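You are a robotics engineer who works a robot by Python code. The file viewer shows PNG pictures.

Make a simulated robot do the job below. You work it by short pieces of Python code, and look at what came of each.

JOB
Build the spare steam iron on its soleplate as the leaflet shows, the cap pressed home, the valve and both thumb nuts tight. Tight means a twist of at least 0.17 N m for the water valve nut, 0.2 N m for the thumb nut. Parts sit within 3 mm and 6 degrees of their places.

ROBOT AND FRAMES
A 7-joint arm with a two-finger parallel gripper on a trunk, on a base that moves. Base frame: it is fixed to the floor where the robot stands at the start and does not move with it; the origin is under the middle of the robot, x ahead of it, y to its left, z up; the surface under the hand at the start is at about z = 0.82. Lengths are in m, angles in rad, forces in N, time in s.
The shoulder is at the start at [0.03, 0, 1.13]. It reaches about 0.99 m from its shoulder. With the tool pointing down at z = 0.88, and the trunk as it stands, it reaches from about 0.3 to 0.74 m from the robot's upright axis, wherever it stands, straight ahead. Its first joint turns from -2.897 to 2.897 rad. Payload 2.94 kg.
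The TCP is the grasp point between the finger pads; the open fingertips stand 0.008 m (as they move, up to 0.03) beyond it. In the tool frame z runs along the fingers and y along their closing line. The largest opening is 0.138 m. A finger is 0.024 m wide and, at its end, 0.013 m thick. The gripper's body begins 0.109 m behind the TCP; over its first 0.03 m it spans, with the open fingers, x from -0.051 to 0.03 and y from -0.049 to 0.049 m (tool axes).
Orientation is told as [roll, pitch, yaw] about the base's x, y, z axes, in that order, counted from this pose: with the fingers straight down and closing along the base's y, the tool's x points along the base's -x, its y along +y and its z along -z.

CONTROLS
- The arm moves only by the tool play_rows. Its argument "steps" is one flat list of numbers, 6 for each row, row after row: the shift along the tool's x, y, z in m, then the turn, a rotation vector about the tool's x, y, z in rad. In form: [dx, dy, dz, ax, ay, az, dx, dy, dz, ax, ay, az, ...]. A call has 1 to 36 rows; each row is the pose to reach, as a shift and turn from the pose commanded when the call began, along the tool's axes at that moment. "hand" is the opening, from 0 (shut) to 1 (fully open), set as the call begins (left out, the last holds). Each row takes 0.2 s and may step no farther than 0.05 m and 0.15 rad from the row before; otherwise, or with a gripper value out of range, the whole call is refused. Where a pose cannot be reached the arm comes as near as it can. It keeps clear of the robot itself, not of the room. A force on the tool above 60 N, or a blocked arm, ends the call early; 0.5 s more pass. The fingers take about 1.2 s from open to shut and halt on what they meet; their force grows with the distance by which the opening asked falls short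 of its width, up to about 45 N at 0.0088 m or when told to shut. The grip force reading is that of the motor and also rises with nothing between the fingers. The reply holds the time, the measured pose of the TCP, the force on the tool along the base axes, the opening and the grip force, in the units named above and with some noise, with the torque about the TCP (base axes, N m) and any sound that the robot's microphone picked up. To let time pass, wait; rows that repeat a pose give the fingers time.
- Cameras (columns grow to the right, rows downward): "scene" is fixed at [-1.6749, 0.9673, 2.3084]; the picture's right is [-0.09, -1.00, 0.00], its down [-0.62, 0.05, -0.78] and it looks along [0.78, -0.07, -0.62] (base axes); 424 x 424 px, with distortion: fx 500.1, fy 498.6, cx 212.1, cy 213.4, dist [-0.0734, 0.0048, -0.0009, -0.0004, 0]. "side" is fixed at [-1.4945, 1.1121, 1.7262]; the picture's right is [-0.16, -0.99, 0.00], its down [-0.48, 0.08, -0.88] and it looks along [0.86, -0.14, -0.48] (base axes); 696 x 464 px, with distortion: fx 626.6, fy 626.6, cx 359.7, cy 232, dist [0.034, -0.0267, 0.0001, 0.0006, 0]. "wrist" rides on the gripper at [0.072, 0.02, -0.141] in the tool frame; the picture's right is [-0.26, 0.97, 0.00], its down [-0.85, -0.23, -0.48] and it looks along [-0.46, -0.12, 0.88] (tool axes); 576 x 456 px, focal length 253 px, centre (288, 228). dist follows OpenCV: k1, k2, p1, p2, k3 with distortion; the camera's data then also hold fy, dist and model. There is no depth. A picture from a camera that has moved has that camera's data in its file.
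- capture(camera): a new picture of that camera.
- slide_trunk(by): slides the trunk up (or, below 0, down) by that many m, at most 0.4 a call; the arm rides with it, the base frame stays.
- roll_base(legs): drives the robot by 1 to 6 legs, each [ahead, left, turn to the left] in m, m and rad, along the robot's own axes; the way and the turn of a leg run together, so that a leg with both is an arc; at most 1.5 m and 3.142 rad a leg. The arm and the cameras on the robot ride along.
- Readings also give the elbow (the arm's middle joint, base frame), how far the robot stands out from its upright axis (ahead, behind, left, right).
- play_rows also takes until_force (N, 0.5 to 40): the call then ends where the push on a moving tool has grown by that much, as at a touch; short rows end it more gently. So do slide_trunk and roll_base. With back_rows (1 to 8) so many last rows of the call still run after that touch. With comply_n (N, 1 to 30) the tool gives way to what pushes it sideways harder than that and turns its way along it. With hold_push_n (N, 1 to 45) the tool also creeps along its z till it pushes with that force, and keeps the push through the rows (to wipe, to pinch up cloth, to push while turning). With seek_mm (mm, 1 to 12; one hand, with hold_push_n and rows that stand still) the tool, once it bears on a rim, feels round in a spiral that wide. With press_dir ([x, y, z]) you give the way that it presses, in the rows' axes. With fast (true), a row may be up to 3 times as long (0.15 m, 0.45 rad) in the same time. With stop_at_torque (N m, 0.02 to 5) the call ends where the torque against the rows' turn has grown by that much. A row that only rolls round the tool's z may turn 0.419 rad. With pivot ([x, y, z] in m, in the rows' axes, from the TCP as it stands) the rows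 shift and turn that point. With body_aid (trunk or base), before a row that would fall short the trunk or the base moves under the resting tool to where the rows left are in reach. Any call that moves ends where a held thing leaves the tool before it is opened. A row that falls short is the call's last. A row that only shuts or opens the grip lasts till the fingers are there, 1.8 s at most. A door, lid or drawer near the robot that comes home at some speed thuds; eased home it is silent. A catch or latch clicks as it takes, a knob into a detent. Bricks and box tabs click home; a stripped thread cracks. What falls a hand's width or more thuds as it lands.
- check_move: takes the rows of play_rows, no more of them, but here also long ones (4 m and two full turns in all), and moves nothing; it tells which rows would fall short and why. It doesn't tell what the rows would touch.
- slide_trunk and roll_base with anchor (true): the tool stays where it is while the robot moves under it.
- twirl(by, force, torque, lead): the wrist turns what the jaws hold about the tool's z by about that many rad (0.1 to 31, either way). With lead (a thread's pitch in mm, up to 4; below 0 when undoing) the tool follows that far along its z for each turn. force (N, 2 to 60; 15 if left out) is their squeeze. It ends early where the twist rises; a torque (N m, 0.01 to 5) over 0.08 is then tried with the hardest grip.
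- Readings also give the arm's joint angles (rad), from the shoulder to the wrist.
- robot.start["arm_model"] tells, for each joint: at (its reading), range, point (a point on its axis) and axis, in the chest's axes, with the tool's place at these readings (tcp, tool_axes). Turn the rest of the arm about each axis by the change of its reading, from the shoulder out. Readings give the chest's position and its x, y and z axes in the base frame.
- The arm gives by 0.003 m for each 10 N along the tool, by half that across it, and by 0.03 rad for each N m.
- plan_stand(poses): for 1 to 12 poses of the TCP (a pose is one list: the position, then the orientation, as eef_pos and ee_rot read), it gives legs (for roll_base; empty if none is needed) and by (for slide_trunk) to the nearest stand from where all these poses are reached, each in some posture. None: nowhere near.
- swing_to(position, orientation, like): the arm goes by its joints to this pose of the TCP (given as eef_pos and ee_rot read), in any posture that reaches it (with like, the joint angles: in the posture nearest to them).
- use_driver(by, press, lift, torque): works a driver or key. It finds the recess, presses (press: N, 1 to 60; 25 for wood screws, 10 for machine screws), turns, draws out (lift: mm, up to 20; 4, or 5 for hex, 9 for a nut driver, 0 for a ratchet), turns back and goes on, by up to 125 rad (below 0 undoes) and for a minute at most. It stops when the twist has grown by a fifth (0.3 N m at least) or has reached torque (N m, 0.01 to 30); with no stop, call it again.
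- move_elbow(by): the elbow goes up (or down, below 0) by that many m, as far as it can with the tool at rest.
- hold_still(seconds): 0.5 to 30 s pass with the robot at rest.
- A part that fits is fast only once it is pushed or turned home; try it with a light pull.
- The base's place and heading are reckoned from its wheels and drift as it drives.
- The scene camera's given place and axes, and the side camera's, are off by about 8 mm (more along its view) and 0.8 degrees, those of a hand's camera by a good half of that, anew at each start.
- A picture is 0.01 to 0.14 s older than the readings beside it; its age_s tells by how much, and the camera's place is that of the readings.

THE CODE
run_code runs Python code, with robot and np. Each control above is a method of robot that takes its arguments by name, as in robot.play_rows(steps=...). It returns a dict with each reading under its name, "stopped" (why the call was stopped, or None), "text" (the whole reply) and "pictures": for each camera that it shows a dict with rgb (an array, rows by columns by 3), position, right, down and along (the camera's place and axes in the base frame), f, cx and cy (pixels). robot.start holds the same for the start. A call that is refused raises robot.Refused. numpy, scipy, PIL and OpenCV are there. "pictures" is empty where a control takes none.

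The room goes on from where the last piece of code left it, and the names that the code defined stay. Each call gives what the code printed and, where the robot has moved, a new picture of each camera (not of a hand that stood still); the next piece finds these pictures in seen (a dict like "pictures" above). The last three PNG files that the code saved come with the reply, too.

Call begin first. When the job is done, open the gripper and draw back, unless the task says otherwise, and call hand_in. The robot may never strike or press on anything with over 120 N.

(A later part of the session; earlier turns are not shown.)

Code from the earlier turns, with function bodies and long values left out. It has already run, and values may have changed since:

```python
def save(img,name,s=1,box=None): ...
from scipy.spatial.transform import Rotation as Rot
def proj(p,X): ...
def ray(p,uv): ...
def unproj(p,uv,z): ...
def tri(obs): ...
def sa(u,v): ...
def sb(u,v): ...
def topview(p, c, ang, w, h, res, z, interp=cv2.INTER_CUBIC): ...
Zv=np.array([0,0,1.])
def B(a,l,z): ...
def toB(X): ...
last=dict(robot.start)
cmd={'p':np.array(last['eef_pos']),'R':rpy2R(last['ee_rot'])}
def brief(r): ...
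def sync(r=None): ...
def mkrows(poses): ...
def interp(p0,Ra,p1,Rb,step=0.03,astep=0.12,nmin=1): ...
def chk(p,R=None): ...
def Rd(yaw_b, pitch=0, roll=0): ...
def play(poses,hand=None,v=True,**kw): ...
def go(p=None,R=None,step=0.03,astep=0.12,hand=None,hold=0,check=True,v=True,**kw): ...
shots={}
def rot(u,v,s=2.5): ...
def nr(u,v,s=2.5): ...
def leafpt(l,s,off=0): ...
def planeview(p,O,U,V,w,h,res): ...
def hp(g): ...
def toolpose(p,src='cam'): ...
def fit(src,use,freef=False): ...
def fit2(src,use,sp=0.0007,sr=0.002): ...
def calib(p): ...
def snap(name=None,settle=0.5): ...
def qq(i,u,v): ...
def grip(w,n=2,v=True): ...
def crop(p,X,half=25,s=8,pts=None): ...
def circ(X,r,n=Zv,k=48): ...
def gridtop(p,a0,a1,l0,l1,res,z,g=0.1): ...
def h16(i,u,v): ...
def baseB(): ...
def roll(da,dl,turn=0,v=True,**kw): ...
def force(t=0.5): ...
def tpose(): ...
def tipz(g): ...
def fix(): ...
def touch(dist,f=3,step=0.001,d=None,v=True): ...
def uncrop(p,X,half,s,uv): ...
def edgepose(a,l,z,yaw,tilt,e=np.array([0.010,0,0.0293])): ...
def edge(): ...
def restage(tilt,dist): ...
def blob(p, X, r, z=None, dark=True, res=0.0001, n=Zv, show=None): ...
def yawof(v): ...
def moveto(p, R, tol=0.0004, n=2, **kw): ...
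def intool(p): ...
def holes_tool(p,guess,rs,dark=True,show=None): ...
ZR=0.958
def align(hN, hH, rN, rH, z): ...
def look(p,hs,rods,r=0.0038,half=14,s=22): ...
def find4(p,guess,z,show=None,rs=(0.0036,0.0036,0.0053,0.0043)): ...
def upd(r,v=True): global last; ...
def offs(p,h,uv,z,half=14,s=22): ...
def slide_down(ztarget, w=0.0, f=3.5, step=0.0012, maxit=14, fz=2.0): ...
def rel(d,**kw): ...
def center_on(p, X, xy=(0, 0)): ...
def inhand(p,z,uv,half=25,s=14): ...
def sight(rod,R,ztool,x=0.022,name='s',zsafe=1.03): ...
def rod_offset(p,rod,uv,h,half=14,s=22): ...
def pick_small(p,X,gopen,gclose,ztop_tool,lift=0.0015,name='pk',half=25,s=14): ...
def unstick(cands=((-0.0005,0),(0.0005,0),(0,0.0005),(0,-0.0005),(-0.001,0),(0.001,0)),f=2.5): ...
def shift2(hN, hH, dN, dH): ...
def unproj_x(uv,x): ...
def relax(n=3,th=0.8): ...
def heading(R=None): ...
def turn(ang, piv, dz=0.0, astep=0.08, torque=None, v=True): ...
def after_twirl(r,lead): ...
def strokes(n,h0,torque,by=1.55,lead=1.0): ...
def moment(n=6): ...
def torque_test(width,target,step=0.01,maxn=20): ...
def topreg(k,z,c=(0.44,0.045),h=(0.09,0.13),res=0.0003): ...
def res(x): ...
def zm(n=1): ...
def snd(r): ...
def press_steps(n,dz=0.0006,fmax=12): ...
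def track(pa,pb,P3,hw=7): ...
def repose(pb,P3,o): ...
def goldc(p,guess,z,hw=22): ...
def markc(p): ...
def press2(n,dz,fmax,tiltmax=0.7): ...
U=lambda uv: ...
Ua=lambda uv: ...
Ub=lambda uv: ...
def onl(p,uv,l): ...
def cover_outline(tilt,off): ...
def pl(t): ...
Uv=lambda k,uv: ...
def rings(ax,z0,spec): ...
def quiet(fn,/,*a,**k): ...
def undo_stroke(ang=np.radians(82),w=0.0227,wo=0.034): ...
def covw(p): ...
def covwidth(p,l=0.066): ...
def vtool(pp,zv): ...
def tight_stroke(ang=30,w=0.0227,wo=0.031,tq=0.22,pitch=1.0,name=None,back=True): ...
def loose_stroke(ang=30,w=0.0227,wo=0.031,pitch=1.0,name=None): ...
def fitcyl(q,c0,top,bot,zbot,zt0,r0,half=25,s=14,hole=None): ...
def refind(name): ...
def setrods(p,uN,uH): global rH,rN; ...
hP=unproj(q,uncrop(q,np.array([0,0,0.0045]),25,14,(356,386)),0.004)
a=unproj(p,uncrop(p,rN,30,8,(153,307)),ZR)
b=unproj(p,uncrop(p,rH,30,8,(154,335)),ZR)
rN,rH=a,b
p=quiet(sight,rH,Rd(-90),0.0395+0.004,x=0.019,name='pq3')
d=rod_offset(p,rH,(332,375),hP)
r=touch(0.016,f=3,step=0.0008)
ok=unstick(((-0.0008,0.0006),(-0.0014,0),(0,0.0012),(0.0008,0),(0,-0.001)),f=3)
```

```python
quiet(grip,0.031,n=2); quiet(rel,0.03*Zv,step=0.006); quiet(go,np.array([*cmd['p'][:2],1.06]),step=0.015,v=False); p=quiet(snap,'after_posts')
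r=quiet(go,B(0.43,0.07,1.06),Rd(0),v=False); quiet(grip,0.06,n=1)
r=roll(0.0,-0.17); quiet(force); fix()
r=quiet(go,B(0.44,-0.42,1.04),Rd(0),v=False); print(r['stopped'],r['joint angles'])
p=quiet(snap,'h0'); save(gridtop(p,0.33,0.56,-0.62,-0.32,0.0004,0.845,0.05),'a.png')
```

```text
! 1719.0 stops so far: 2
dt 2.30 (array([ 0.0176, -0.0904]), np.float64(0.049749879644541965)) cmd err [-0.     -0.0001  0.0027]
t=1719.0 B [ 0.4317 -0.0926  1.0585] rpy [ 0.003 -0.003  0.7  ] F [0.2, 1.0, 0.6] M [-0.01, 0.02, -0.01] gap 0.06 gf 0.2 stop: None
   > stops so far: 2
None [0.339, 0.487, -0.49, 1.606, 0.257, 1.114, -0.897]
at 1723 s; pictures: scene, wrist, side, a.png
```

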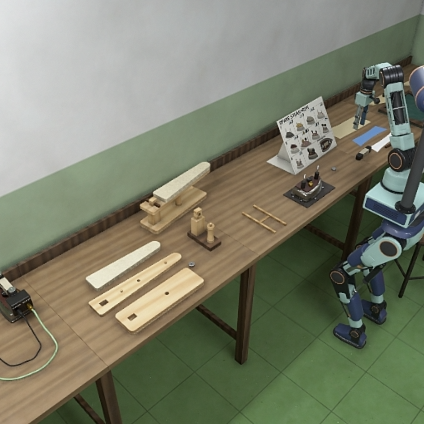

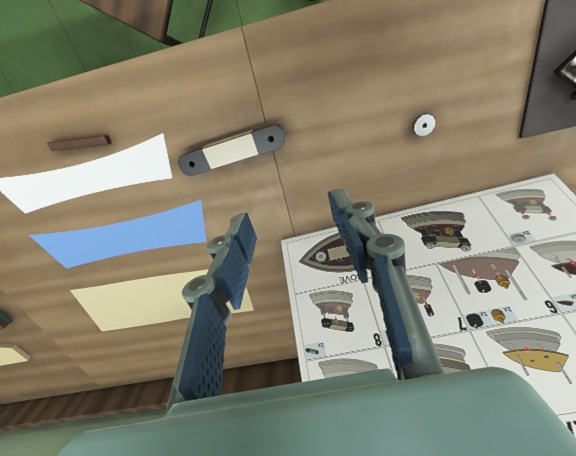

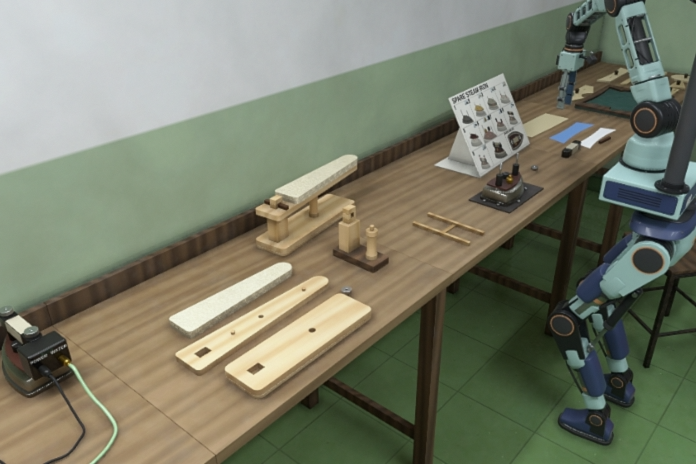

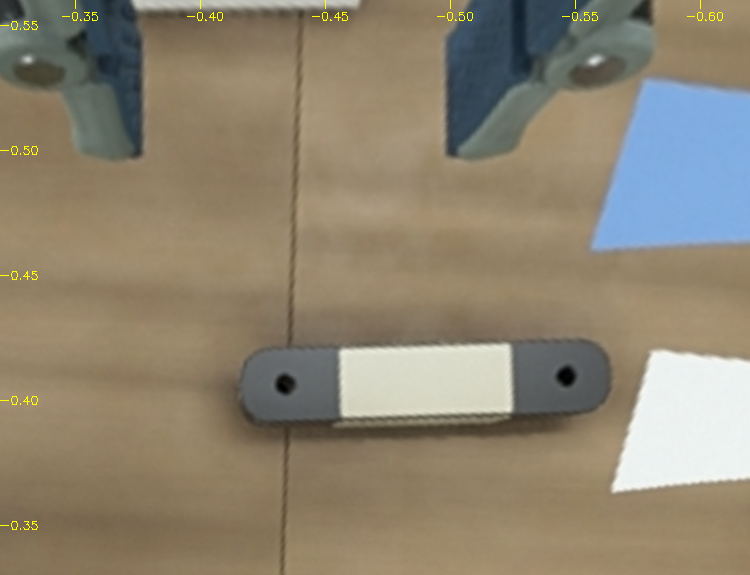

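```python
quiet(grip,0.046,n=1)
r=quiet(go,B(0.408,-0.490,1.0),Rd(-88.4),v=False); print(r['stopped'],r['joint angles'])
r=quiet(go,B(0.408,-0.490,0.895),Rd(-88.4),step=0.012,v=False,until_force=6); print(r['stopped'])
p=quiet(snap,'h1'); H1=B(0.4065,-0.434,0.845); H2=B(0.4097,-0.5465,0.845)
save(np.hstack([crop(p,X,18,14,[X]) for X in (H1,H2)]),'a.png')
```

```text
None [0.297, 0.698, -0.805, 1.557, 0.543, 1.122, 0.314]
None
at 1731 s; pictures: scene, wrist, side, a.png
```

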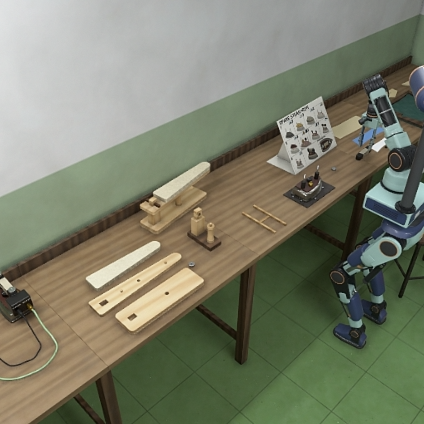

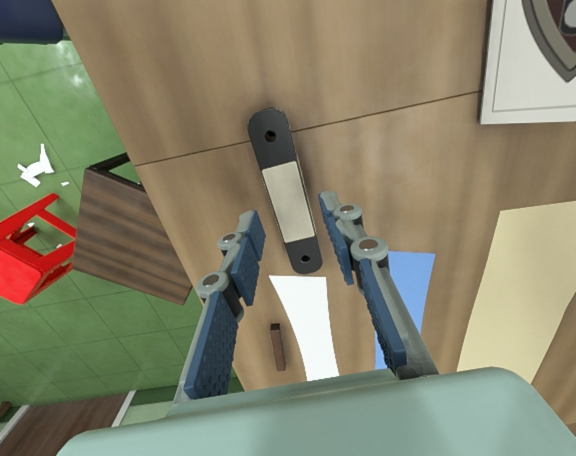

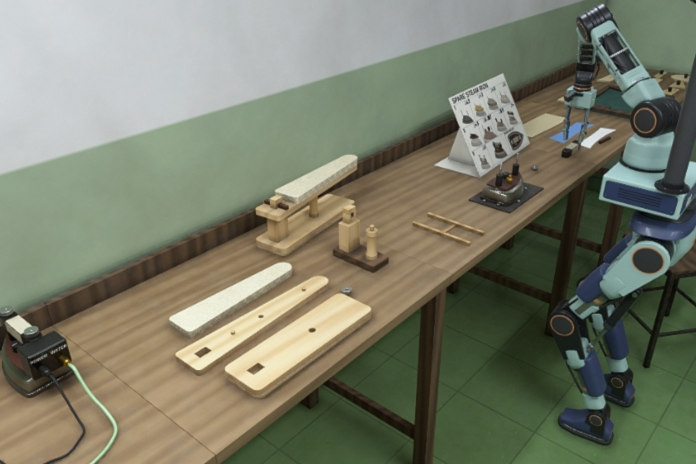

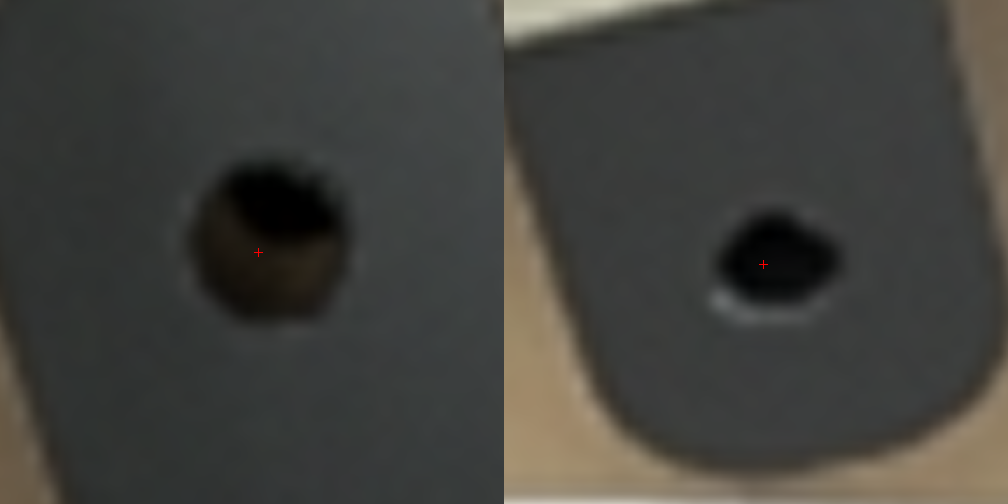

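```python
a=unproj(p,uncrop(p,H1,18,14,(270,243)),0.845); b=unproj(p,uncrop(p,H2,18,14,(777-504,262)),0.845); print(toB(a),toB(b),np.linalg.norm(a-b))
dv=toB(a-b); print('axis',np.degrees(np.arctan2(dv[1],dv[0])))
quiet(pick_small,p,(a+b)/2,0.044,0.017,0.0095,lift=0.005); print(last['finger_gap'],last['grip_force'],shots['pka']['tp'][2]-0.82,shots['pka']['eef_pos'][2]-0.82,quiet(zm,2))
cA=np.array([0.056,0,0.0095]); cB=np.array([-0.056,0,0.0095])
save(np.vstack([np.hstack([crop(intool(shots[k]),X,18,14,[X]) for X in (cA,cB)]) for k in('pka','pkb')]),'a.png')
```

```text
[ 0.4072 -0.4337  0.845 ] [ 0.4106 -0.5466  0.845 ] 0.11290842123185822
axis 91.74405837696104
0.0302 45.0 0.03496716894662244 0.0353 (np.float64(0.8857448178848557), array([ 0.035, -0.01 , -1.15 ]), array([-0.005,  0.005,  0.005]))
at 1741 s; pictures: scene, wrist, side, a.png
```

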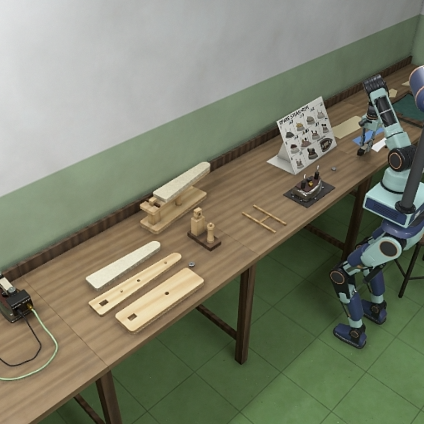

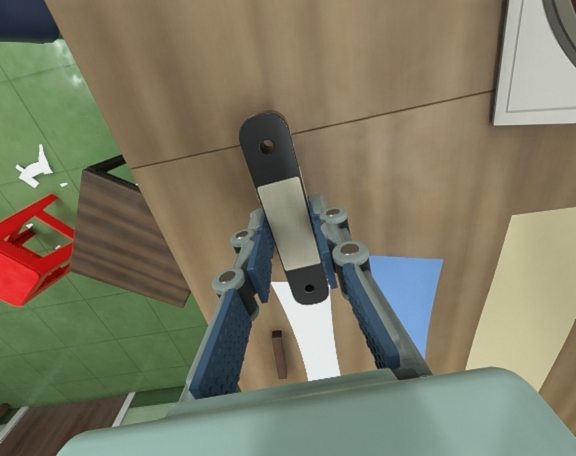

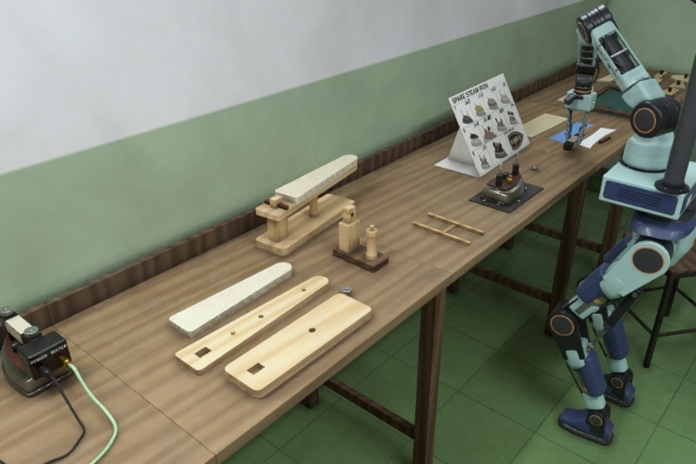

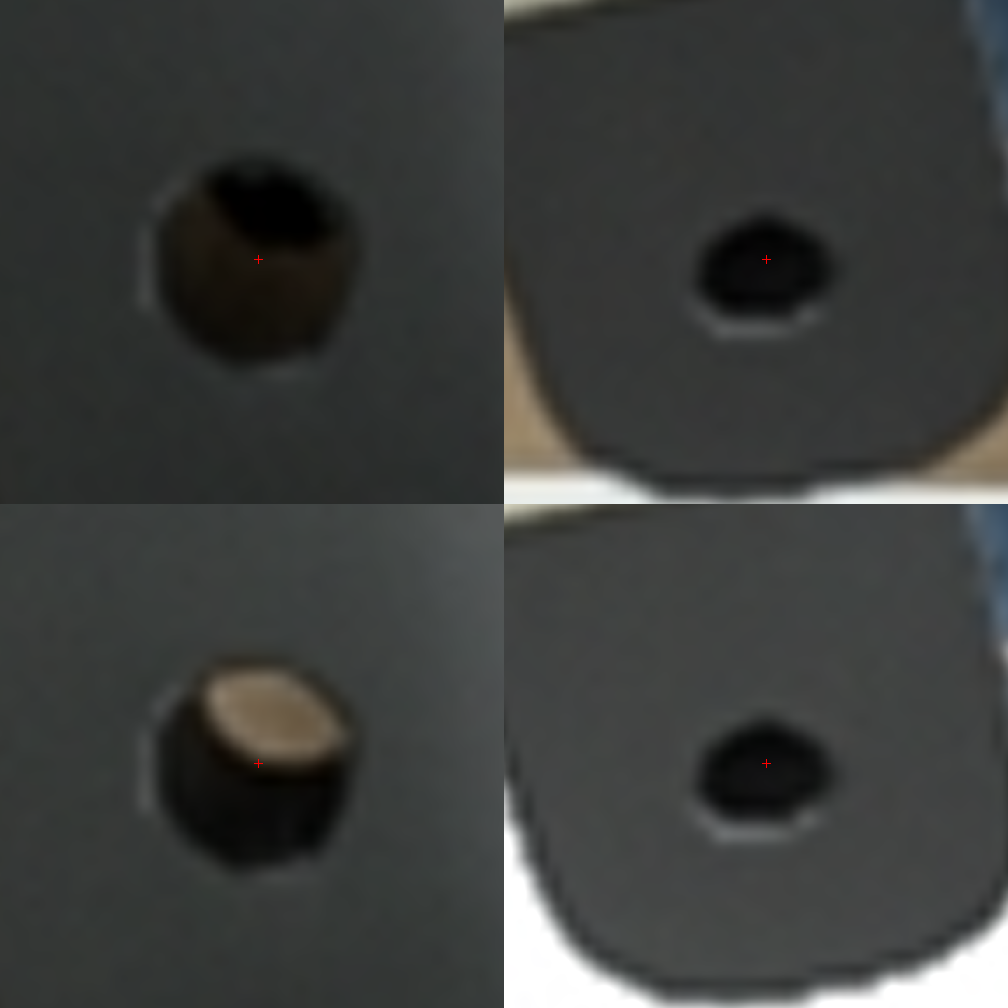

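```python
q=intool(shots['pkb']); hH_=unproj(q,uncrop(q,cA,18,14,(255,263)),0.010); hN_=unproj(q,uncrop(q,cB,18,14,(262,272)),0.010); print(hH_,hN_,np.linalg.norm(hH_-hN_))
hH_[2]=hN_[2]=0.035
quiet(go,np.array([*cmd['p'][:2],1.05]),step=0.025,v=False)
r=quiet(go,B(0.44,-0.10,1.05),Rd(-90),v=False); print(r['stopped'],r['joint angles'])
r=roll(0.0,0.13); quiet(force); fix()
pA,RA=align(hN_,hH_,rN,rH,ZR+0.006); print(toB(pA),heading(RA))
ps_=pA+RA@np.array([0,0.028,0]); quiet(go,np.array([*ps_[:2],1.04]),RA,v=False); r=quiet(go,ps_,RA,step=0.01,v=False,until_force=5); print(r['stopped'])
p=quiet(snap,'h2'); save(np.hstack([crop(p,X,18,14,[X]) for X in (rN,rH)]),'a.png')
```

```text
[ 0.0558 -0.0002  0.01  ] [-0.0574 -0.0003  0.01  ] 0.11317000443992735
None [-0.75, 0.208, -0.855, 2.018, 0.19, 0.995, 1.37]
   ! 1748.3 stops so far: 2
dt 1.80 (array([0.0172, 0.034 ]), np.float64(-0.06484167938162279)) cmd err [-0.0008 -0.0037 -0.0038]
t=1748.3 B [0.4423 0.0268 1.0522] rpy [ 0.     0.005 -0.872] F [0.0, 0.0, -1.5] M [-0.01, -0.02, -0.01] gap 0.0302 gf 44.6 stop: None
   > stops so far: 2
[0.428  0.0367 0.999 ] -91.57170912904024
None
at 1752 s; pictures: scene, wrist, side, a.png
```

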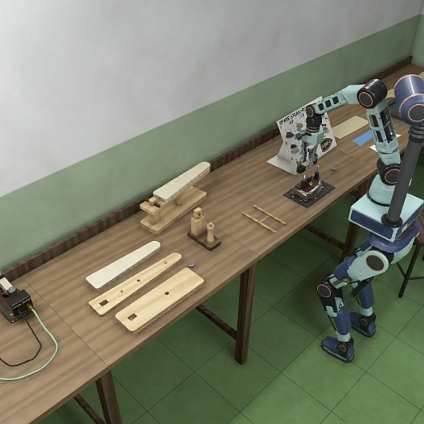

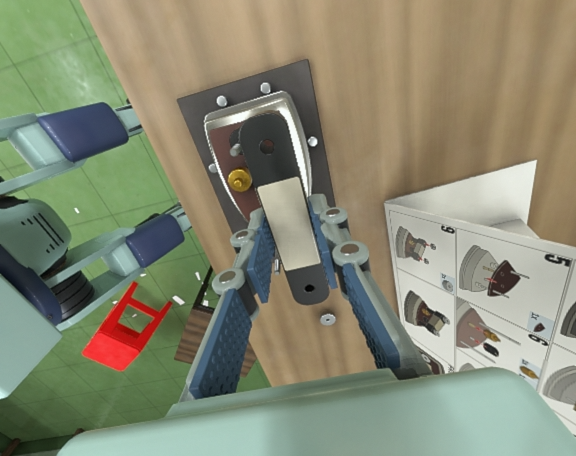

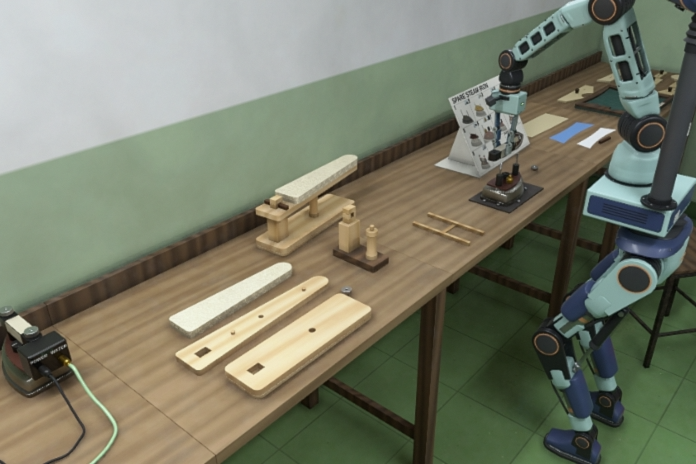

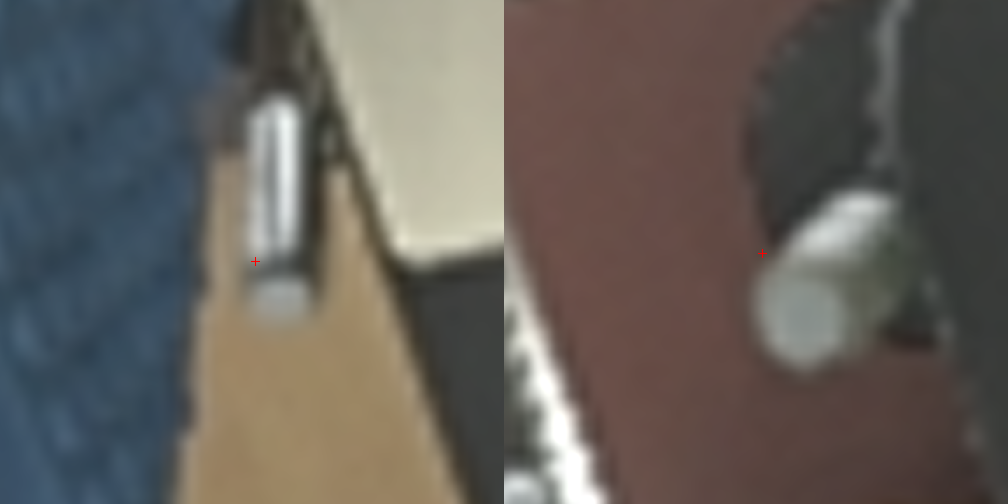

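```python
q=intool(p); uN=uncrop(p,rN,18,14,(280,302)); uH=uncrop(p,rH,18,14,(302,322))
zt_=np.mean([p['tp'][2],p['eef_pos'][2],p['cmd'][0][2]])-ZR
tN=unproj(q,uN,zt_); tH=unproj(q,uH,zt_); print(zt_,tN,tH,np.linalg.norm(tN-tH))
rN=unproj(p,uN,ZR); rH=unproj(p,uH,ZR); print(toB(rN),toB(rH))
dy=np.arctan2((tH-tN)[1],(tH-tN)[0])-np.arctan2((hH_-hN_)[1],(hH_-hN_)[0]); print('yaw err',np.degrees(dy))
Rn=cmd['R']@Rot.from_euler('z',dy).as_matrix()
# weight the near hole for x
mid=(tN+tH)/2; mid[0]=tH[0]-0.05625; hm=(hH_+hN_)/2; hm[0]=hH_[0]-0.0564
pn=cmd['p']+cmd['R']@np.array([mid[0],mid[1],0])-Rn@np.array([hm[0],hm[1],0]); pn[2]=cmd['p'][2]-0.002
quiet(go,pn,Rn,step=0.006,v=False); p=quiet(snap,'h3'); zt_=np.mean([p['tp'][2],p['eef_pos'][2]])-ZR; print(zt_)
T=hH_.copy(); T[2]=zt_
save(crop(intool(p),cA,14,24,[T,circ(T,0.0022),circ(hH_,0.0043)]),'a.png')
```

```text
0.04058529222256513 [-0.0592 -0.0289  0.0406] [ 0.0531 -0.0283  0.0406] 0.11237050045785185
[ 0.4266 -0.0241  0.958 ] [0.4301 0.0883 0.958 ]
yaw err 0.29028336791787085
0.03766151084686542
at 1754 s; pictures: scene, wrist, side, a.png
```

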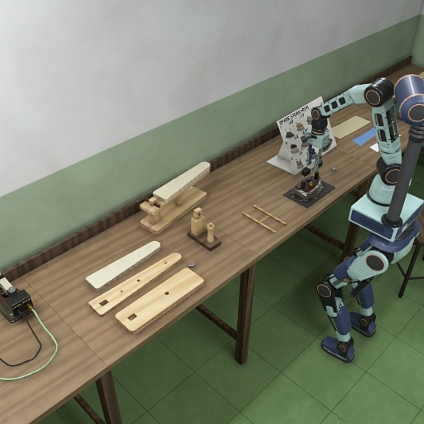

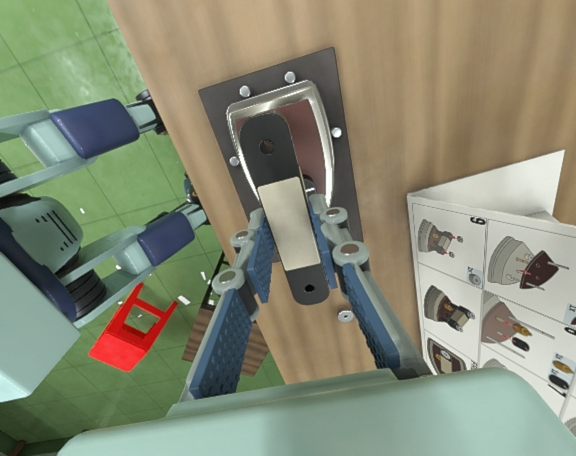

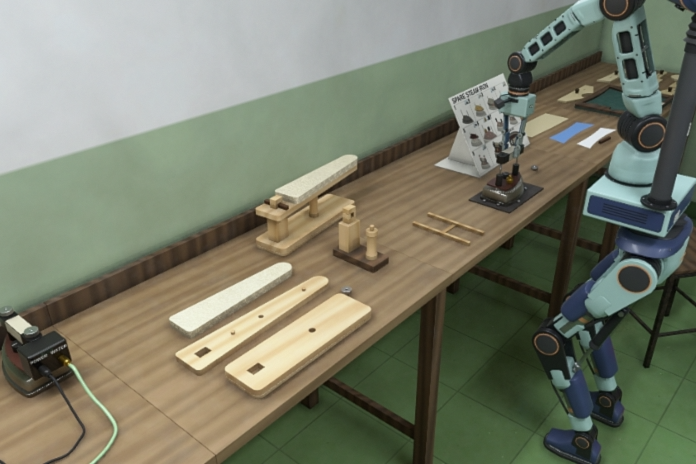

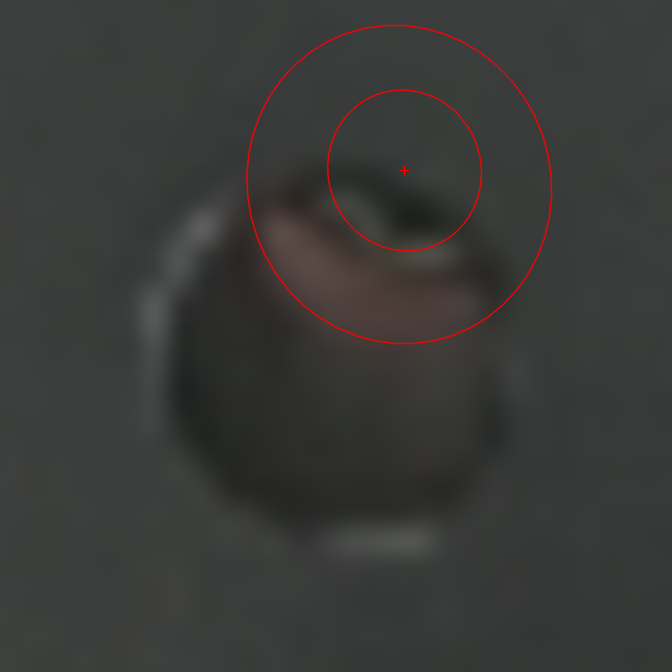

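```python
r=touch(0.012,f=3,step=0.0007); print(quiet(zm,2))
if not r['stopped']:
    print(quiet(slide_down,0.949,w=1.1,step=0.0012)); z,F,M=quiet(zm,2); print(z,toB(F),toB(M))
```

```text
! 1758.0 stops so far: 2
no touch, at [0.4281 0.0332 0.9831] F [0.4, 0.1, -1.0] M [0.01, 0.01, 0.01] gap 0.0302 []
(np.float64(0.9832348976512695), array([-0.075,  0.28 , -1.355]), array([ 0.01 , -0.025,  0.015]))
bears
0.9746383381701735 [-0.2785  0.1815  3.365 ] [-0.2388  0.0111 -0.02  ]
at 1768 s; pictures: scene, wrist, side
```

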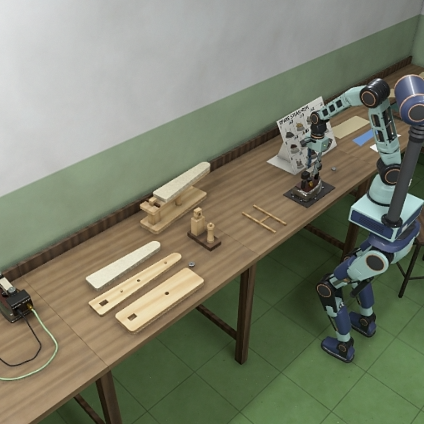

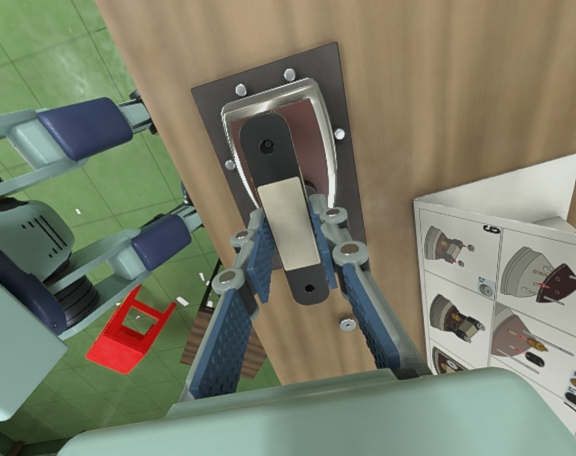

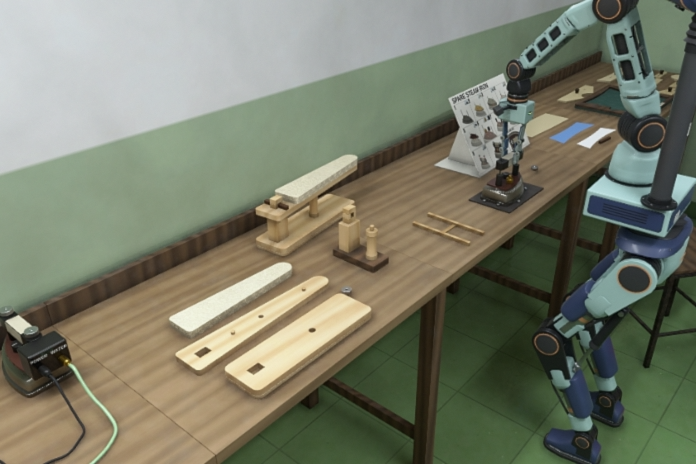

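```python
ok=unstick(((0.0007,0),(0,-0.0008),(0,0.0008),(-0.0007,0),(0.0014,0),(0,-0.0015),(0,0.0015)),f=2.5); print(ok)
if ok:
    print(quiet(slide_down,0.949,w=1.1,step=0.0012)); z,F,M=quiet(zm,2); print(z,toB(F),toB(M))
```

```text
! 1768.8 stops so far: 2
   ! 1769.4 stops so far: 2
   ! 1770.7 stops so far: 2
TOUCH stopped in row 4: the force on the tool  at [0.4293 0.0342 0.9752] F [0.3, 0.1, 0.4] M [0.02, 0.04, 0.01] gap 0.0302 []
   ! 1771.3 stops so far: 2
   ! 1771.8 stops so far: 2
   ! 1773.6 stops so far: 2
TOUCH stopped in row 7: the force on the tool  at [0.4267 0.0334 0.9755] F [0.9, 1.2, 0.0] M [0.0, -0.07, 0.09] gap 0.0302 []
   ! 1774.3 stops so far: 2
   ! 1774.6 stops so far: 2
   ! 1776.9 stops so far: 2
TOUCH stopped in row 9: the force on the tool  at [0.4285 0.0324 0.9748] F [-0.7, 0.2, -0.3] M [0.05, 0.06, -0.01] gap 0.0302 []
   ! 1777.3 stops so far: 2
   ! 1777.8 stops so far: 2
   ! 1779.0 stops so far: 2
TOUCH stopped in row 4: the force on the tool  at [0.4276 0.0335 0.978 ] F [0.9, 0.6, -1.3] M [0.06, 0.04, 0.01] gap 0.0302 []
   ! 1779.5 stops so far: 2
   ! 1780.0 stops so far: 2
   ! 1782.6 stops so far: 2
no touch, at [0.4281 0.0339 0.9743] F [0.9, -0.4, -1.2] M [0.0, -0.02, 0.01] gap 0.0302 []
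True
bears
0.9520879945205394 [-0.5238 -0.9899  2.77  ] [-0.0306  0.0257  0.015 ]
at 1793 s; pictures: scene, wrist, side
```

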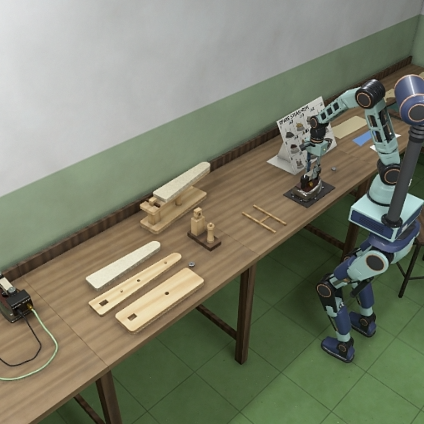

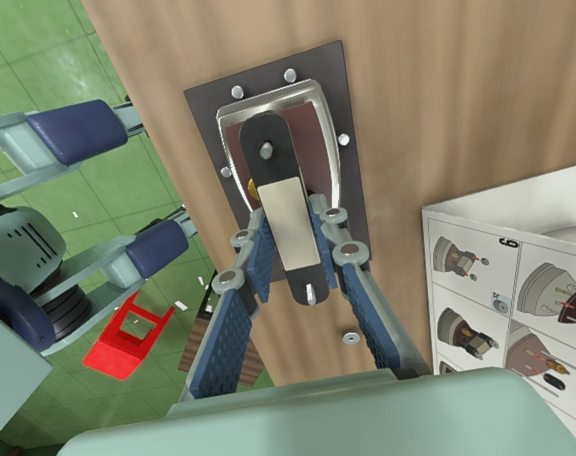

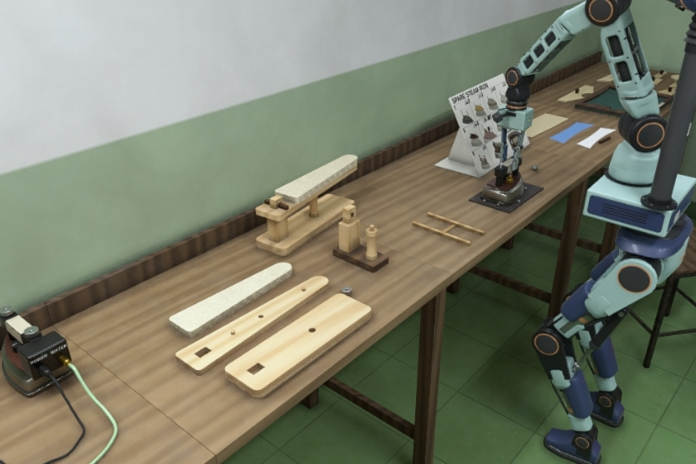

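```python
quiet(grip,0.042,n=2); quiet(rel,0.03*Zv,step=0.006); quiet(go,np.array([*cmd['p'][:2],1.04]),step=0.015,v=False); p=quiet(snap,'after_handle')
Xn=unproj(shots['h2'],np.array([328.,320.]),0.8305); print(toB(Xn))
r=quiet(go,np.array([Xn[0],Xn[1],1.04]),Rd(-90),v=False); print(r['stopped'],r['joint angles'])
r=quiet(go,np.array([Xn[0],Xn[1],0.885]),Rd(-90),step=0.015,v=False); p=quiet(snap,'n0')
save(crop(p,Xn,25,14,[Xn]),'a.png')
```

```text
[ 0.4465 -0.2437  0.8305]
None [-0.014, 0.515, -0.833, 1.714, 0.422, 1.108, 0.616]
at 1803 s; pictures: scene, wrist, side, a.png
```

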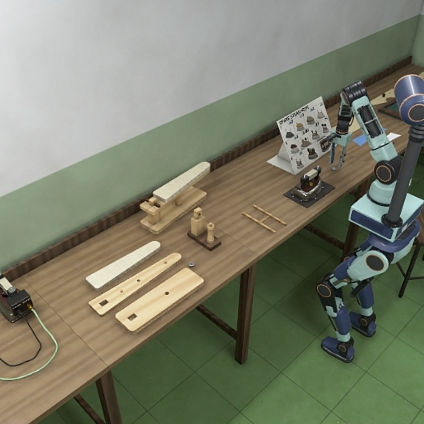

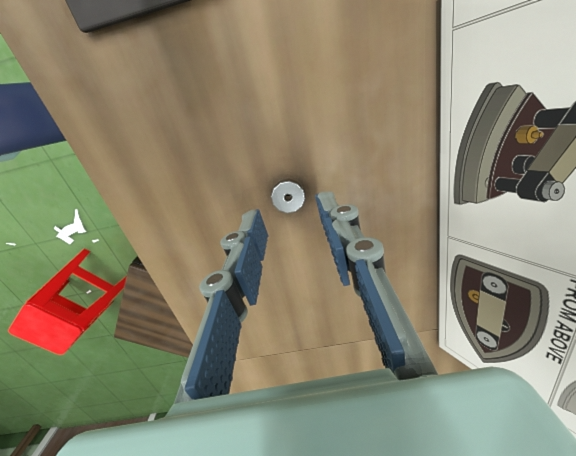

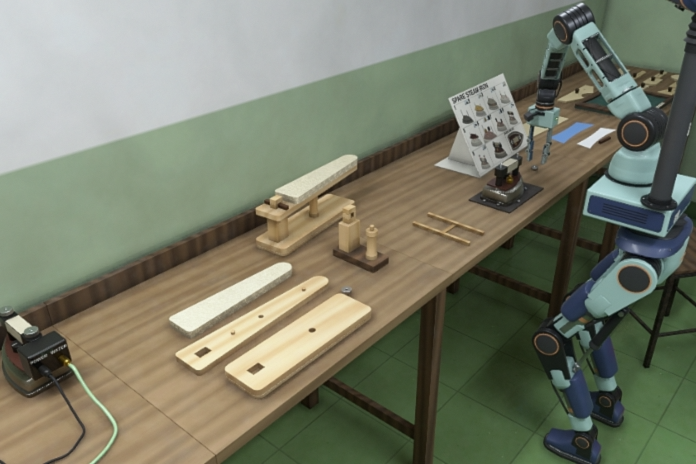

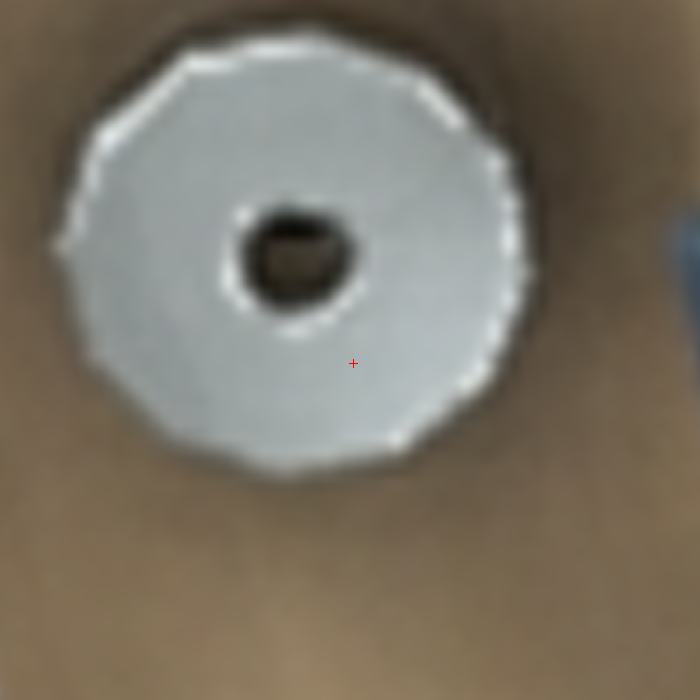

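```python
X=unproj(p,uncrop(p,Xn,25,14,(296,260)),0.8305)
quiet(pick_small,p,X,0.038,0.014,0.0205,lift=0.0015); print(last['finger_gap'],last['grip_force'],shots['pka']['tp'][2]-0.82,shots['pka']['eef_pos'][2]-0.82)
imA=np.hstack([crop(intool(shots[k]),np.array([0,0,0.0205]),25,14,[np.array([0,0,0.0205])]) for k in ('pka','pkb')])
p=quiet(sight,rN,Rd(-90),0.031+0.004,x=0.021,name='n1'); save(imA,'b.png')
```

```text
0.0268 44.5 0.03101998795446792 0.03190000000000004
at 1818 s; pictures: scene, wrist, side, a.png, b.png
```

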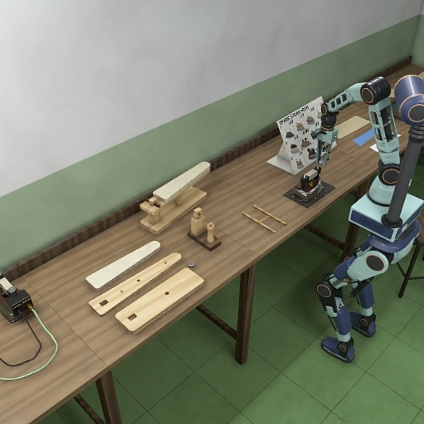

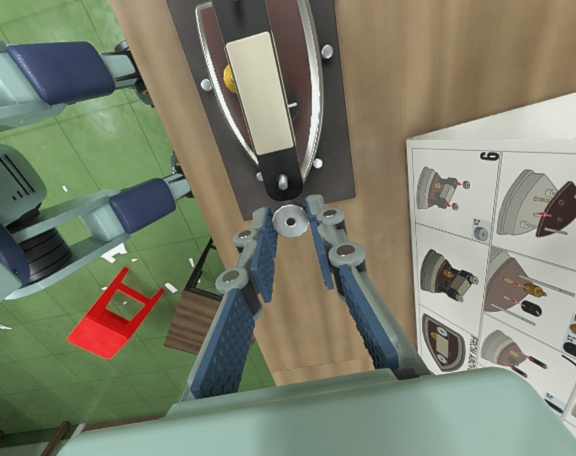

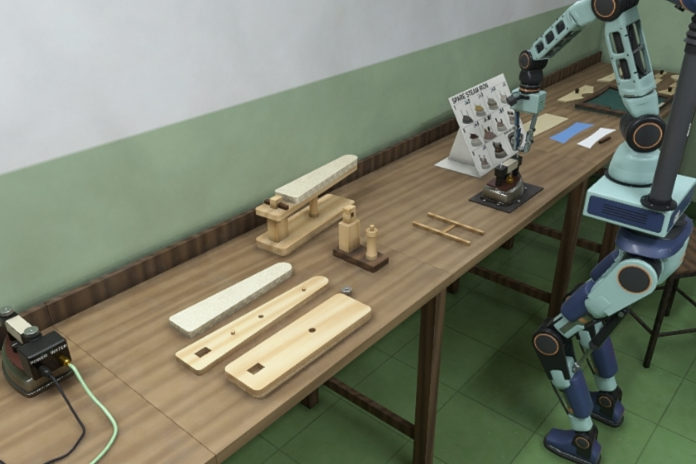

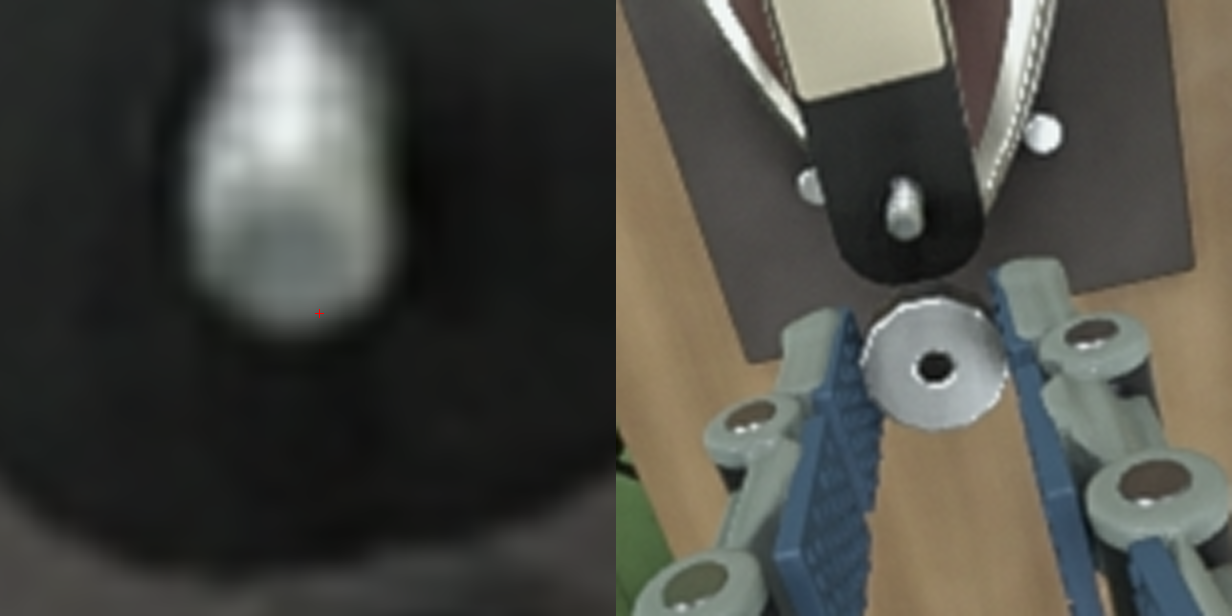

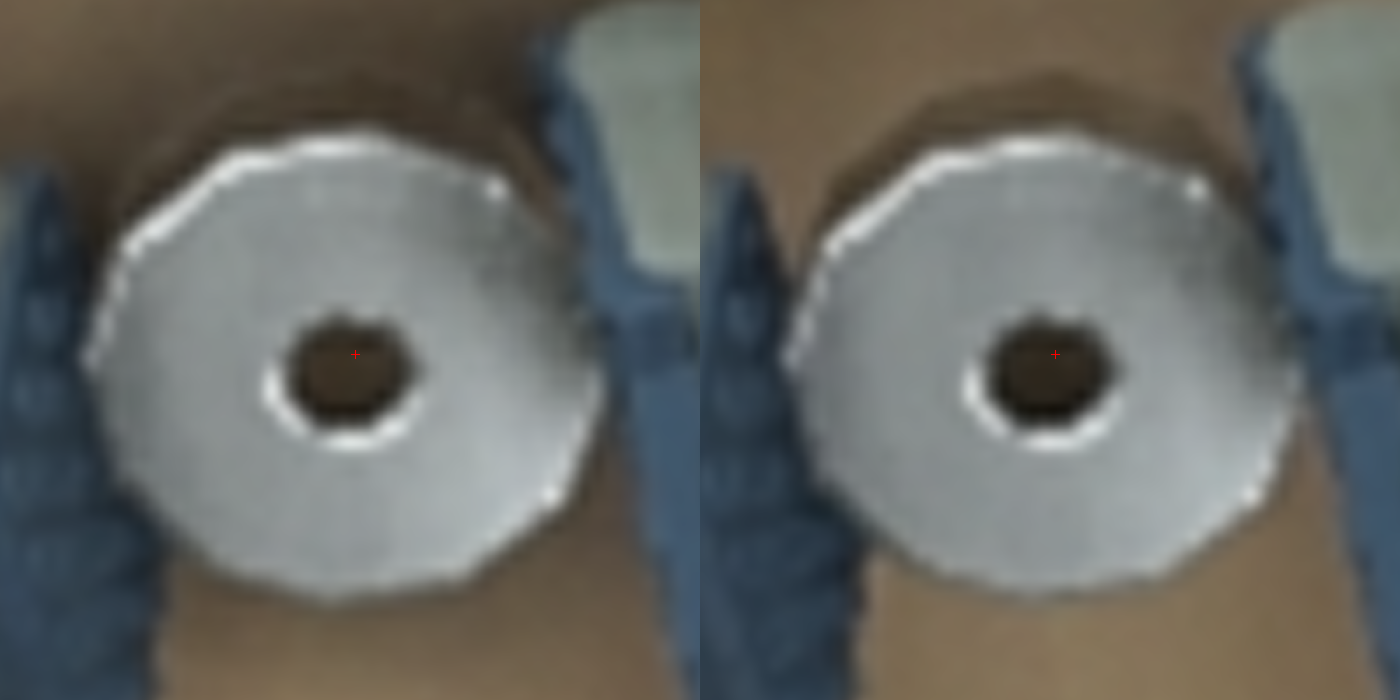

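```python
hT=inhand(shots['pkb'],0.0205,(349,376)); print(hT)
d=rod_offset(p,rN,(288,266),hT); quiet(rel,d,step=0.006)
r=touch(0.016,f=2.5,step=0.0006); print(quiet(zm,2)); p=quiet(snap,'n2')
save(crop(intool(p),np.array([0,0,0.0205]),25,14),'a.png')
```

```text
[-0.0012 -0.0007  0.0205]
rod in tool [ 0.0225 -0.0001  0.0308] world [ 0.4261 -0.0223  0.958 ]
   ! 1822.6 stops so far: 2
TOUCH stopped in row 13: the force on the tool at [ 0.4261 -0.0224  0.9816] F [-1.2, -0.5, -0.1] M [0.02, 0.0, -0.01] gap 0.0268 []
(np.float64(0.9817342839393447), array([-0.14 , -0.35 , -0.645]), array([0.02 , 0.02 , 0.015]))
at 1824 s; pictures: scene, wrist, side, a.png
```

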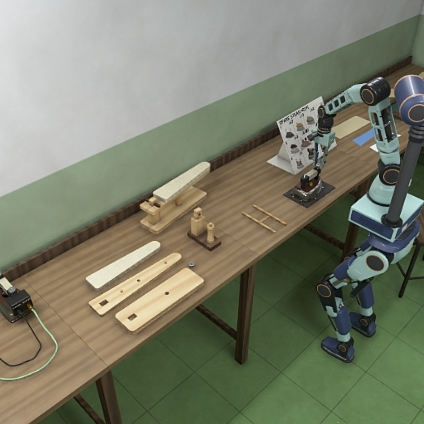

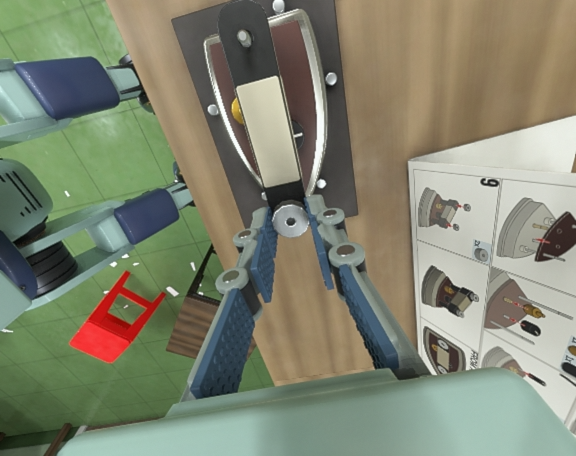

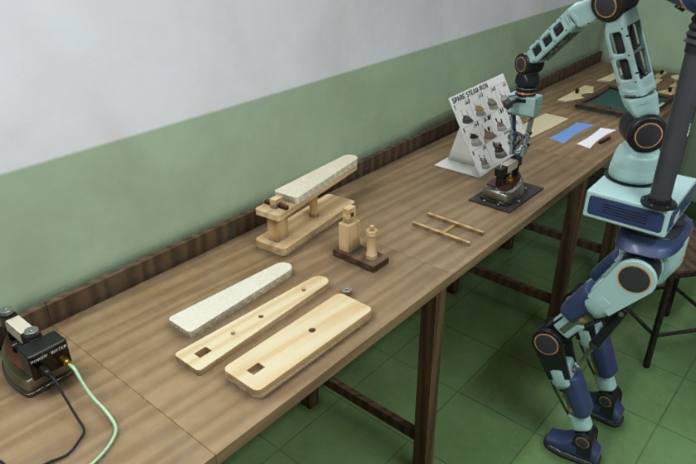

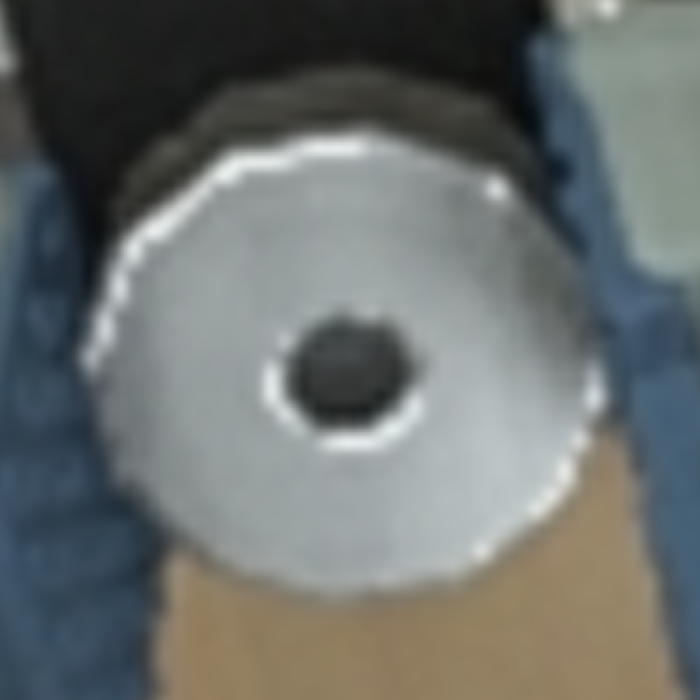

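```python
print(cmd['p'][2],last['joint angles'])
r=touch(0.006,f=3,step=0.0005); print(quiet(zm,2))
press_steps(3,0.0005,fmax=2.5)
```

```text
0.9865007516506709 [-0.564, 0.312, -0.805, 2.138, 0.312, 0.81, 1.131]
   ! 1826.7 stops so far: 2
TOUCH stopped in row 10: the force on the tool at [ 0.426  -0.023   0.9773] F [0.0, -1.2, -1.6] M [-0.02, -0.02, 0.0] gap 0.0268 []
(np.float64(0.9771320852478957), array([-1.11 , -1.33 , -1.815]), array([ 0.01 , -0.005, -0.01 ]))
cmd 0.9816 z 0.9772 F(a,l,z) [-2.8 -1.3  2.3] gap 0.0268 []
cmd 0.9811 z 0.9772 F(a,l,z) [-3.  -1.5  2.4] gap 0.0268 []
cmd 0.9806 z 0.9771 F(a,l,z) [-3.3 -1.3  5.1] gap 0.0268 []
at 1830 s; pictures: scene, wrist, side
```

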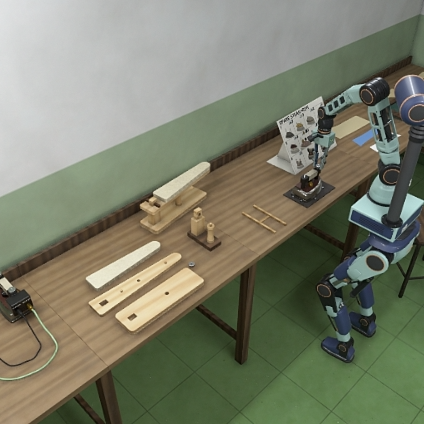

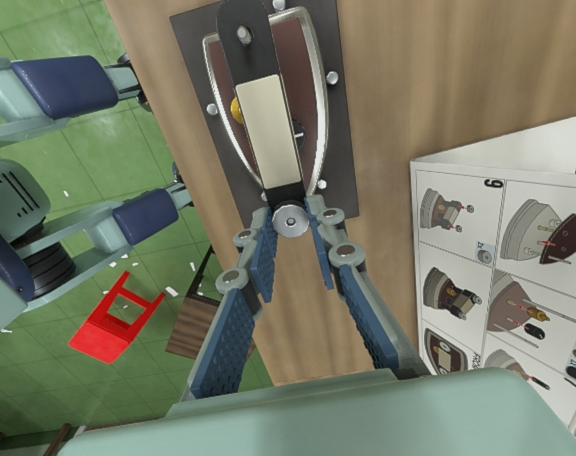

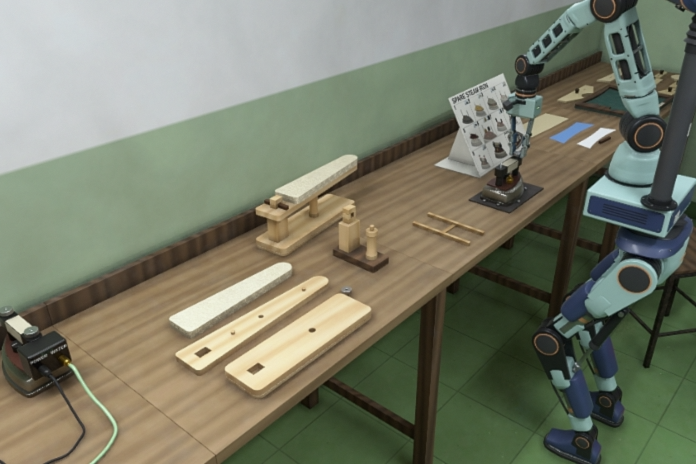

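```python
quiet(go,cmd['p']+0.0012*Zv,check=False,v=False); quiet(grip,0.036,n=2); p=quiet(snap,'n3'); zt_=np.mean([p['tp'][2],p['eef_pos'][2]]); print(zt_,quiet(zm))
c=np.array([0,0,zt_-0.9567]); save(crop(intool(p),c,25,14,[c,circ(c,0.0137)]),'a.png')
```

```text
0.9759313436661166 (np.float64(0.9759738668937183), array([-0.16,  0.02, -0.15]), array([-0.01, -0.01,  0.02]))
at 1833 s; pictures: scene, wrist, side, a.png
```

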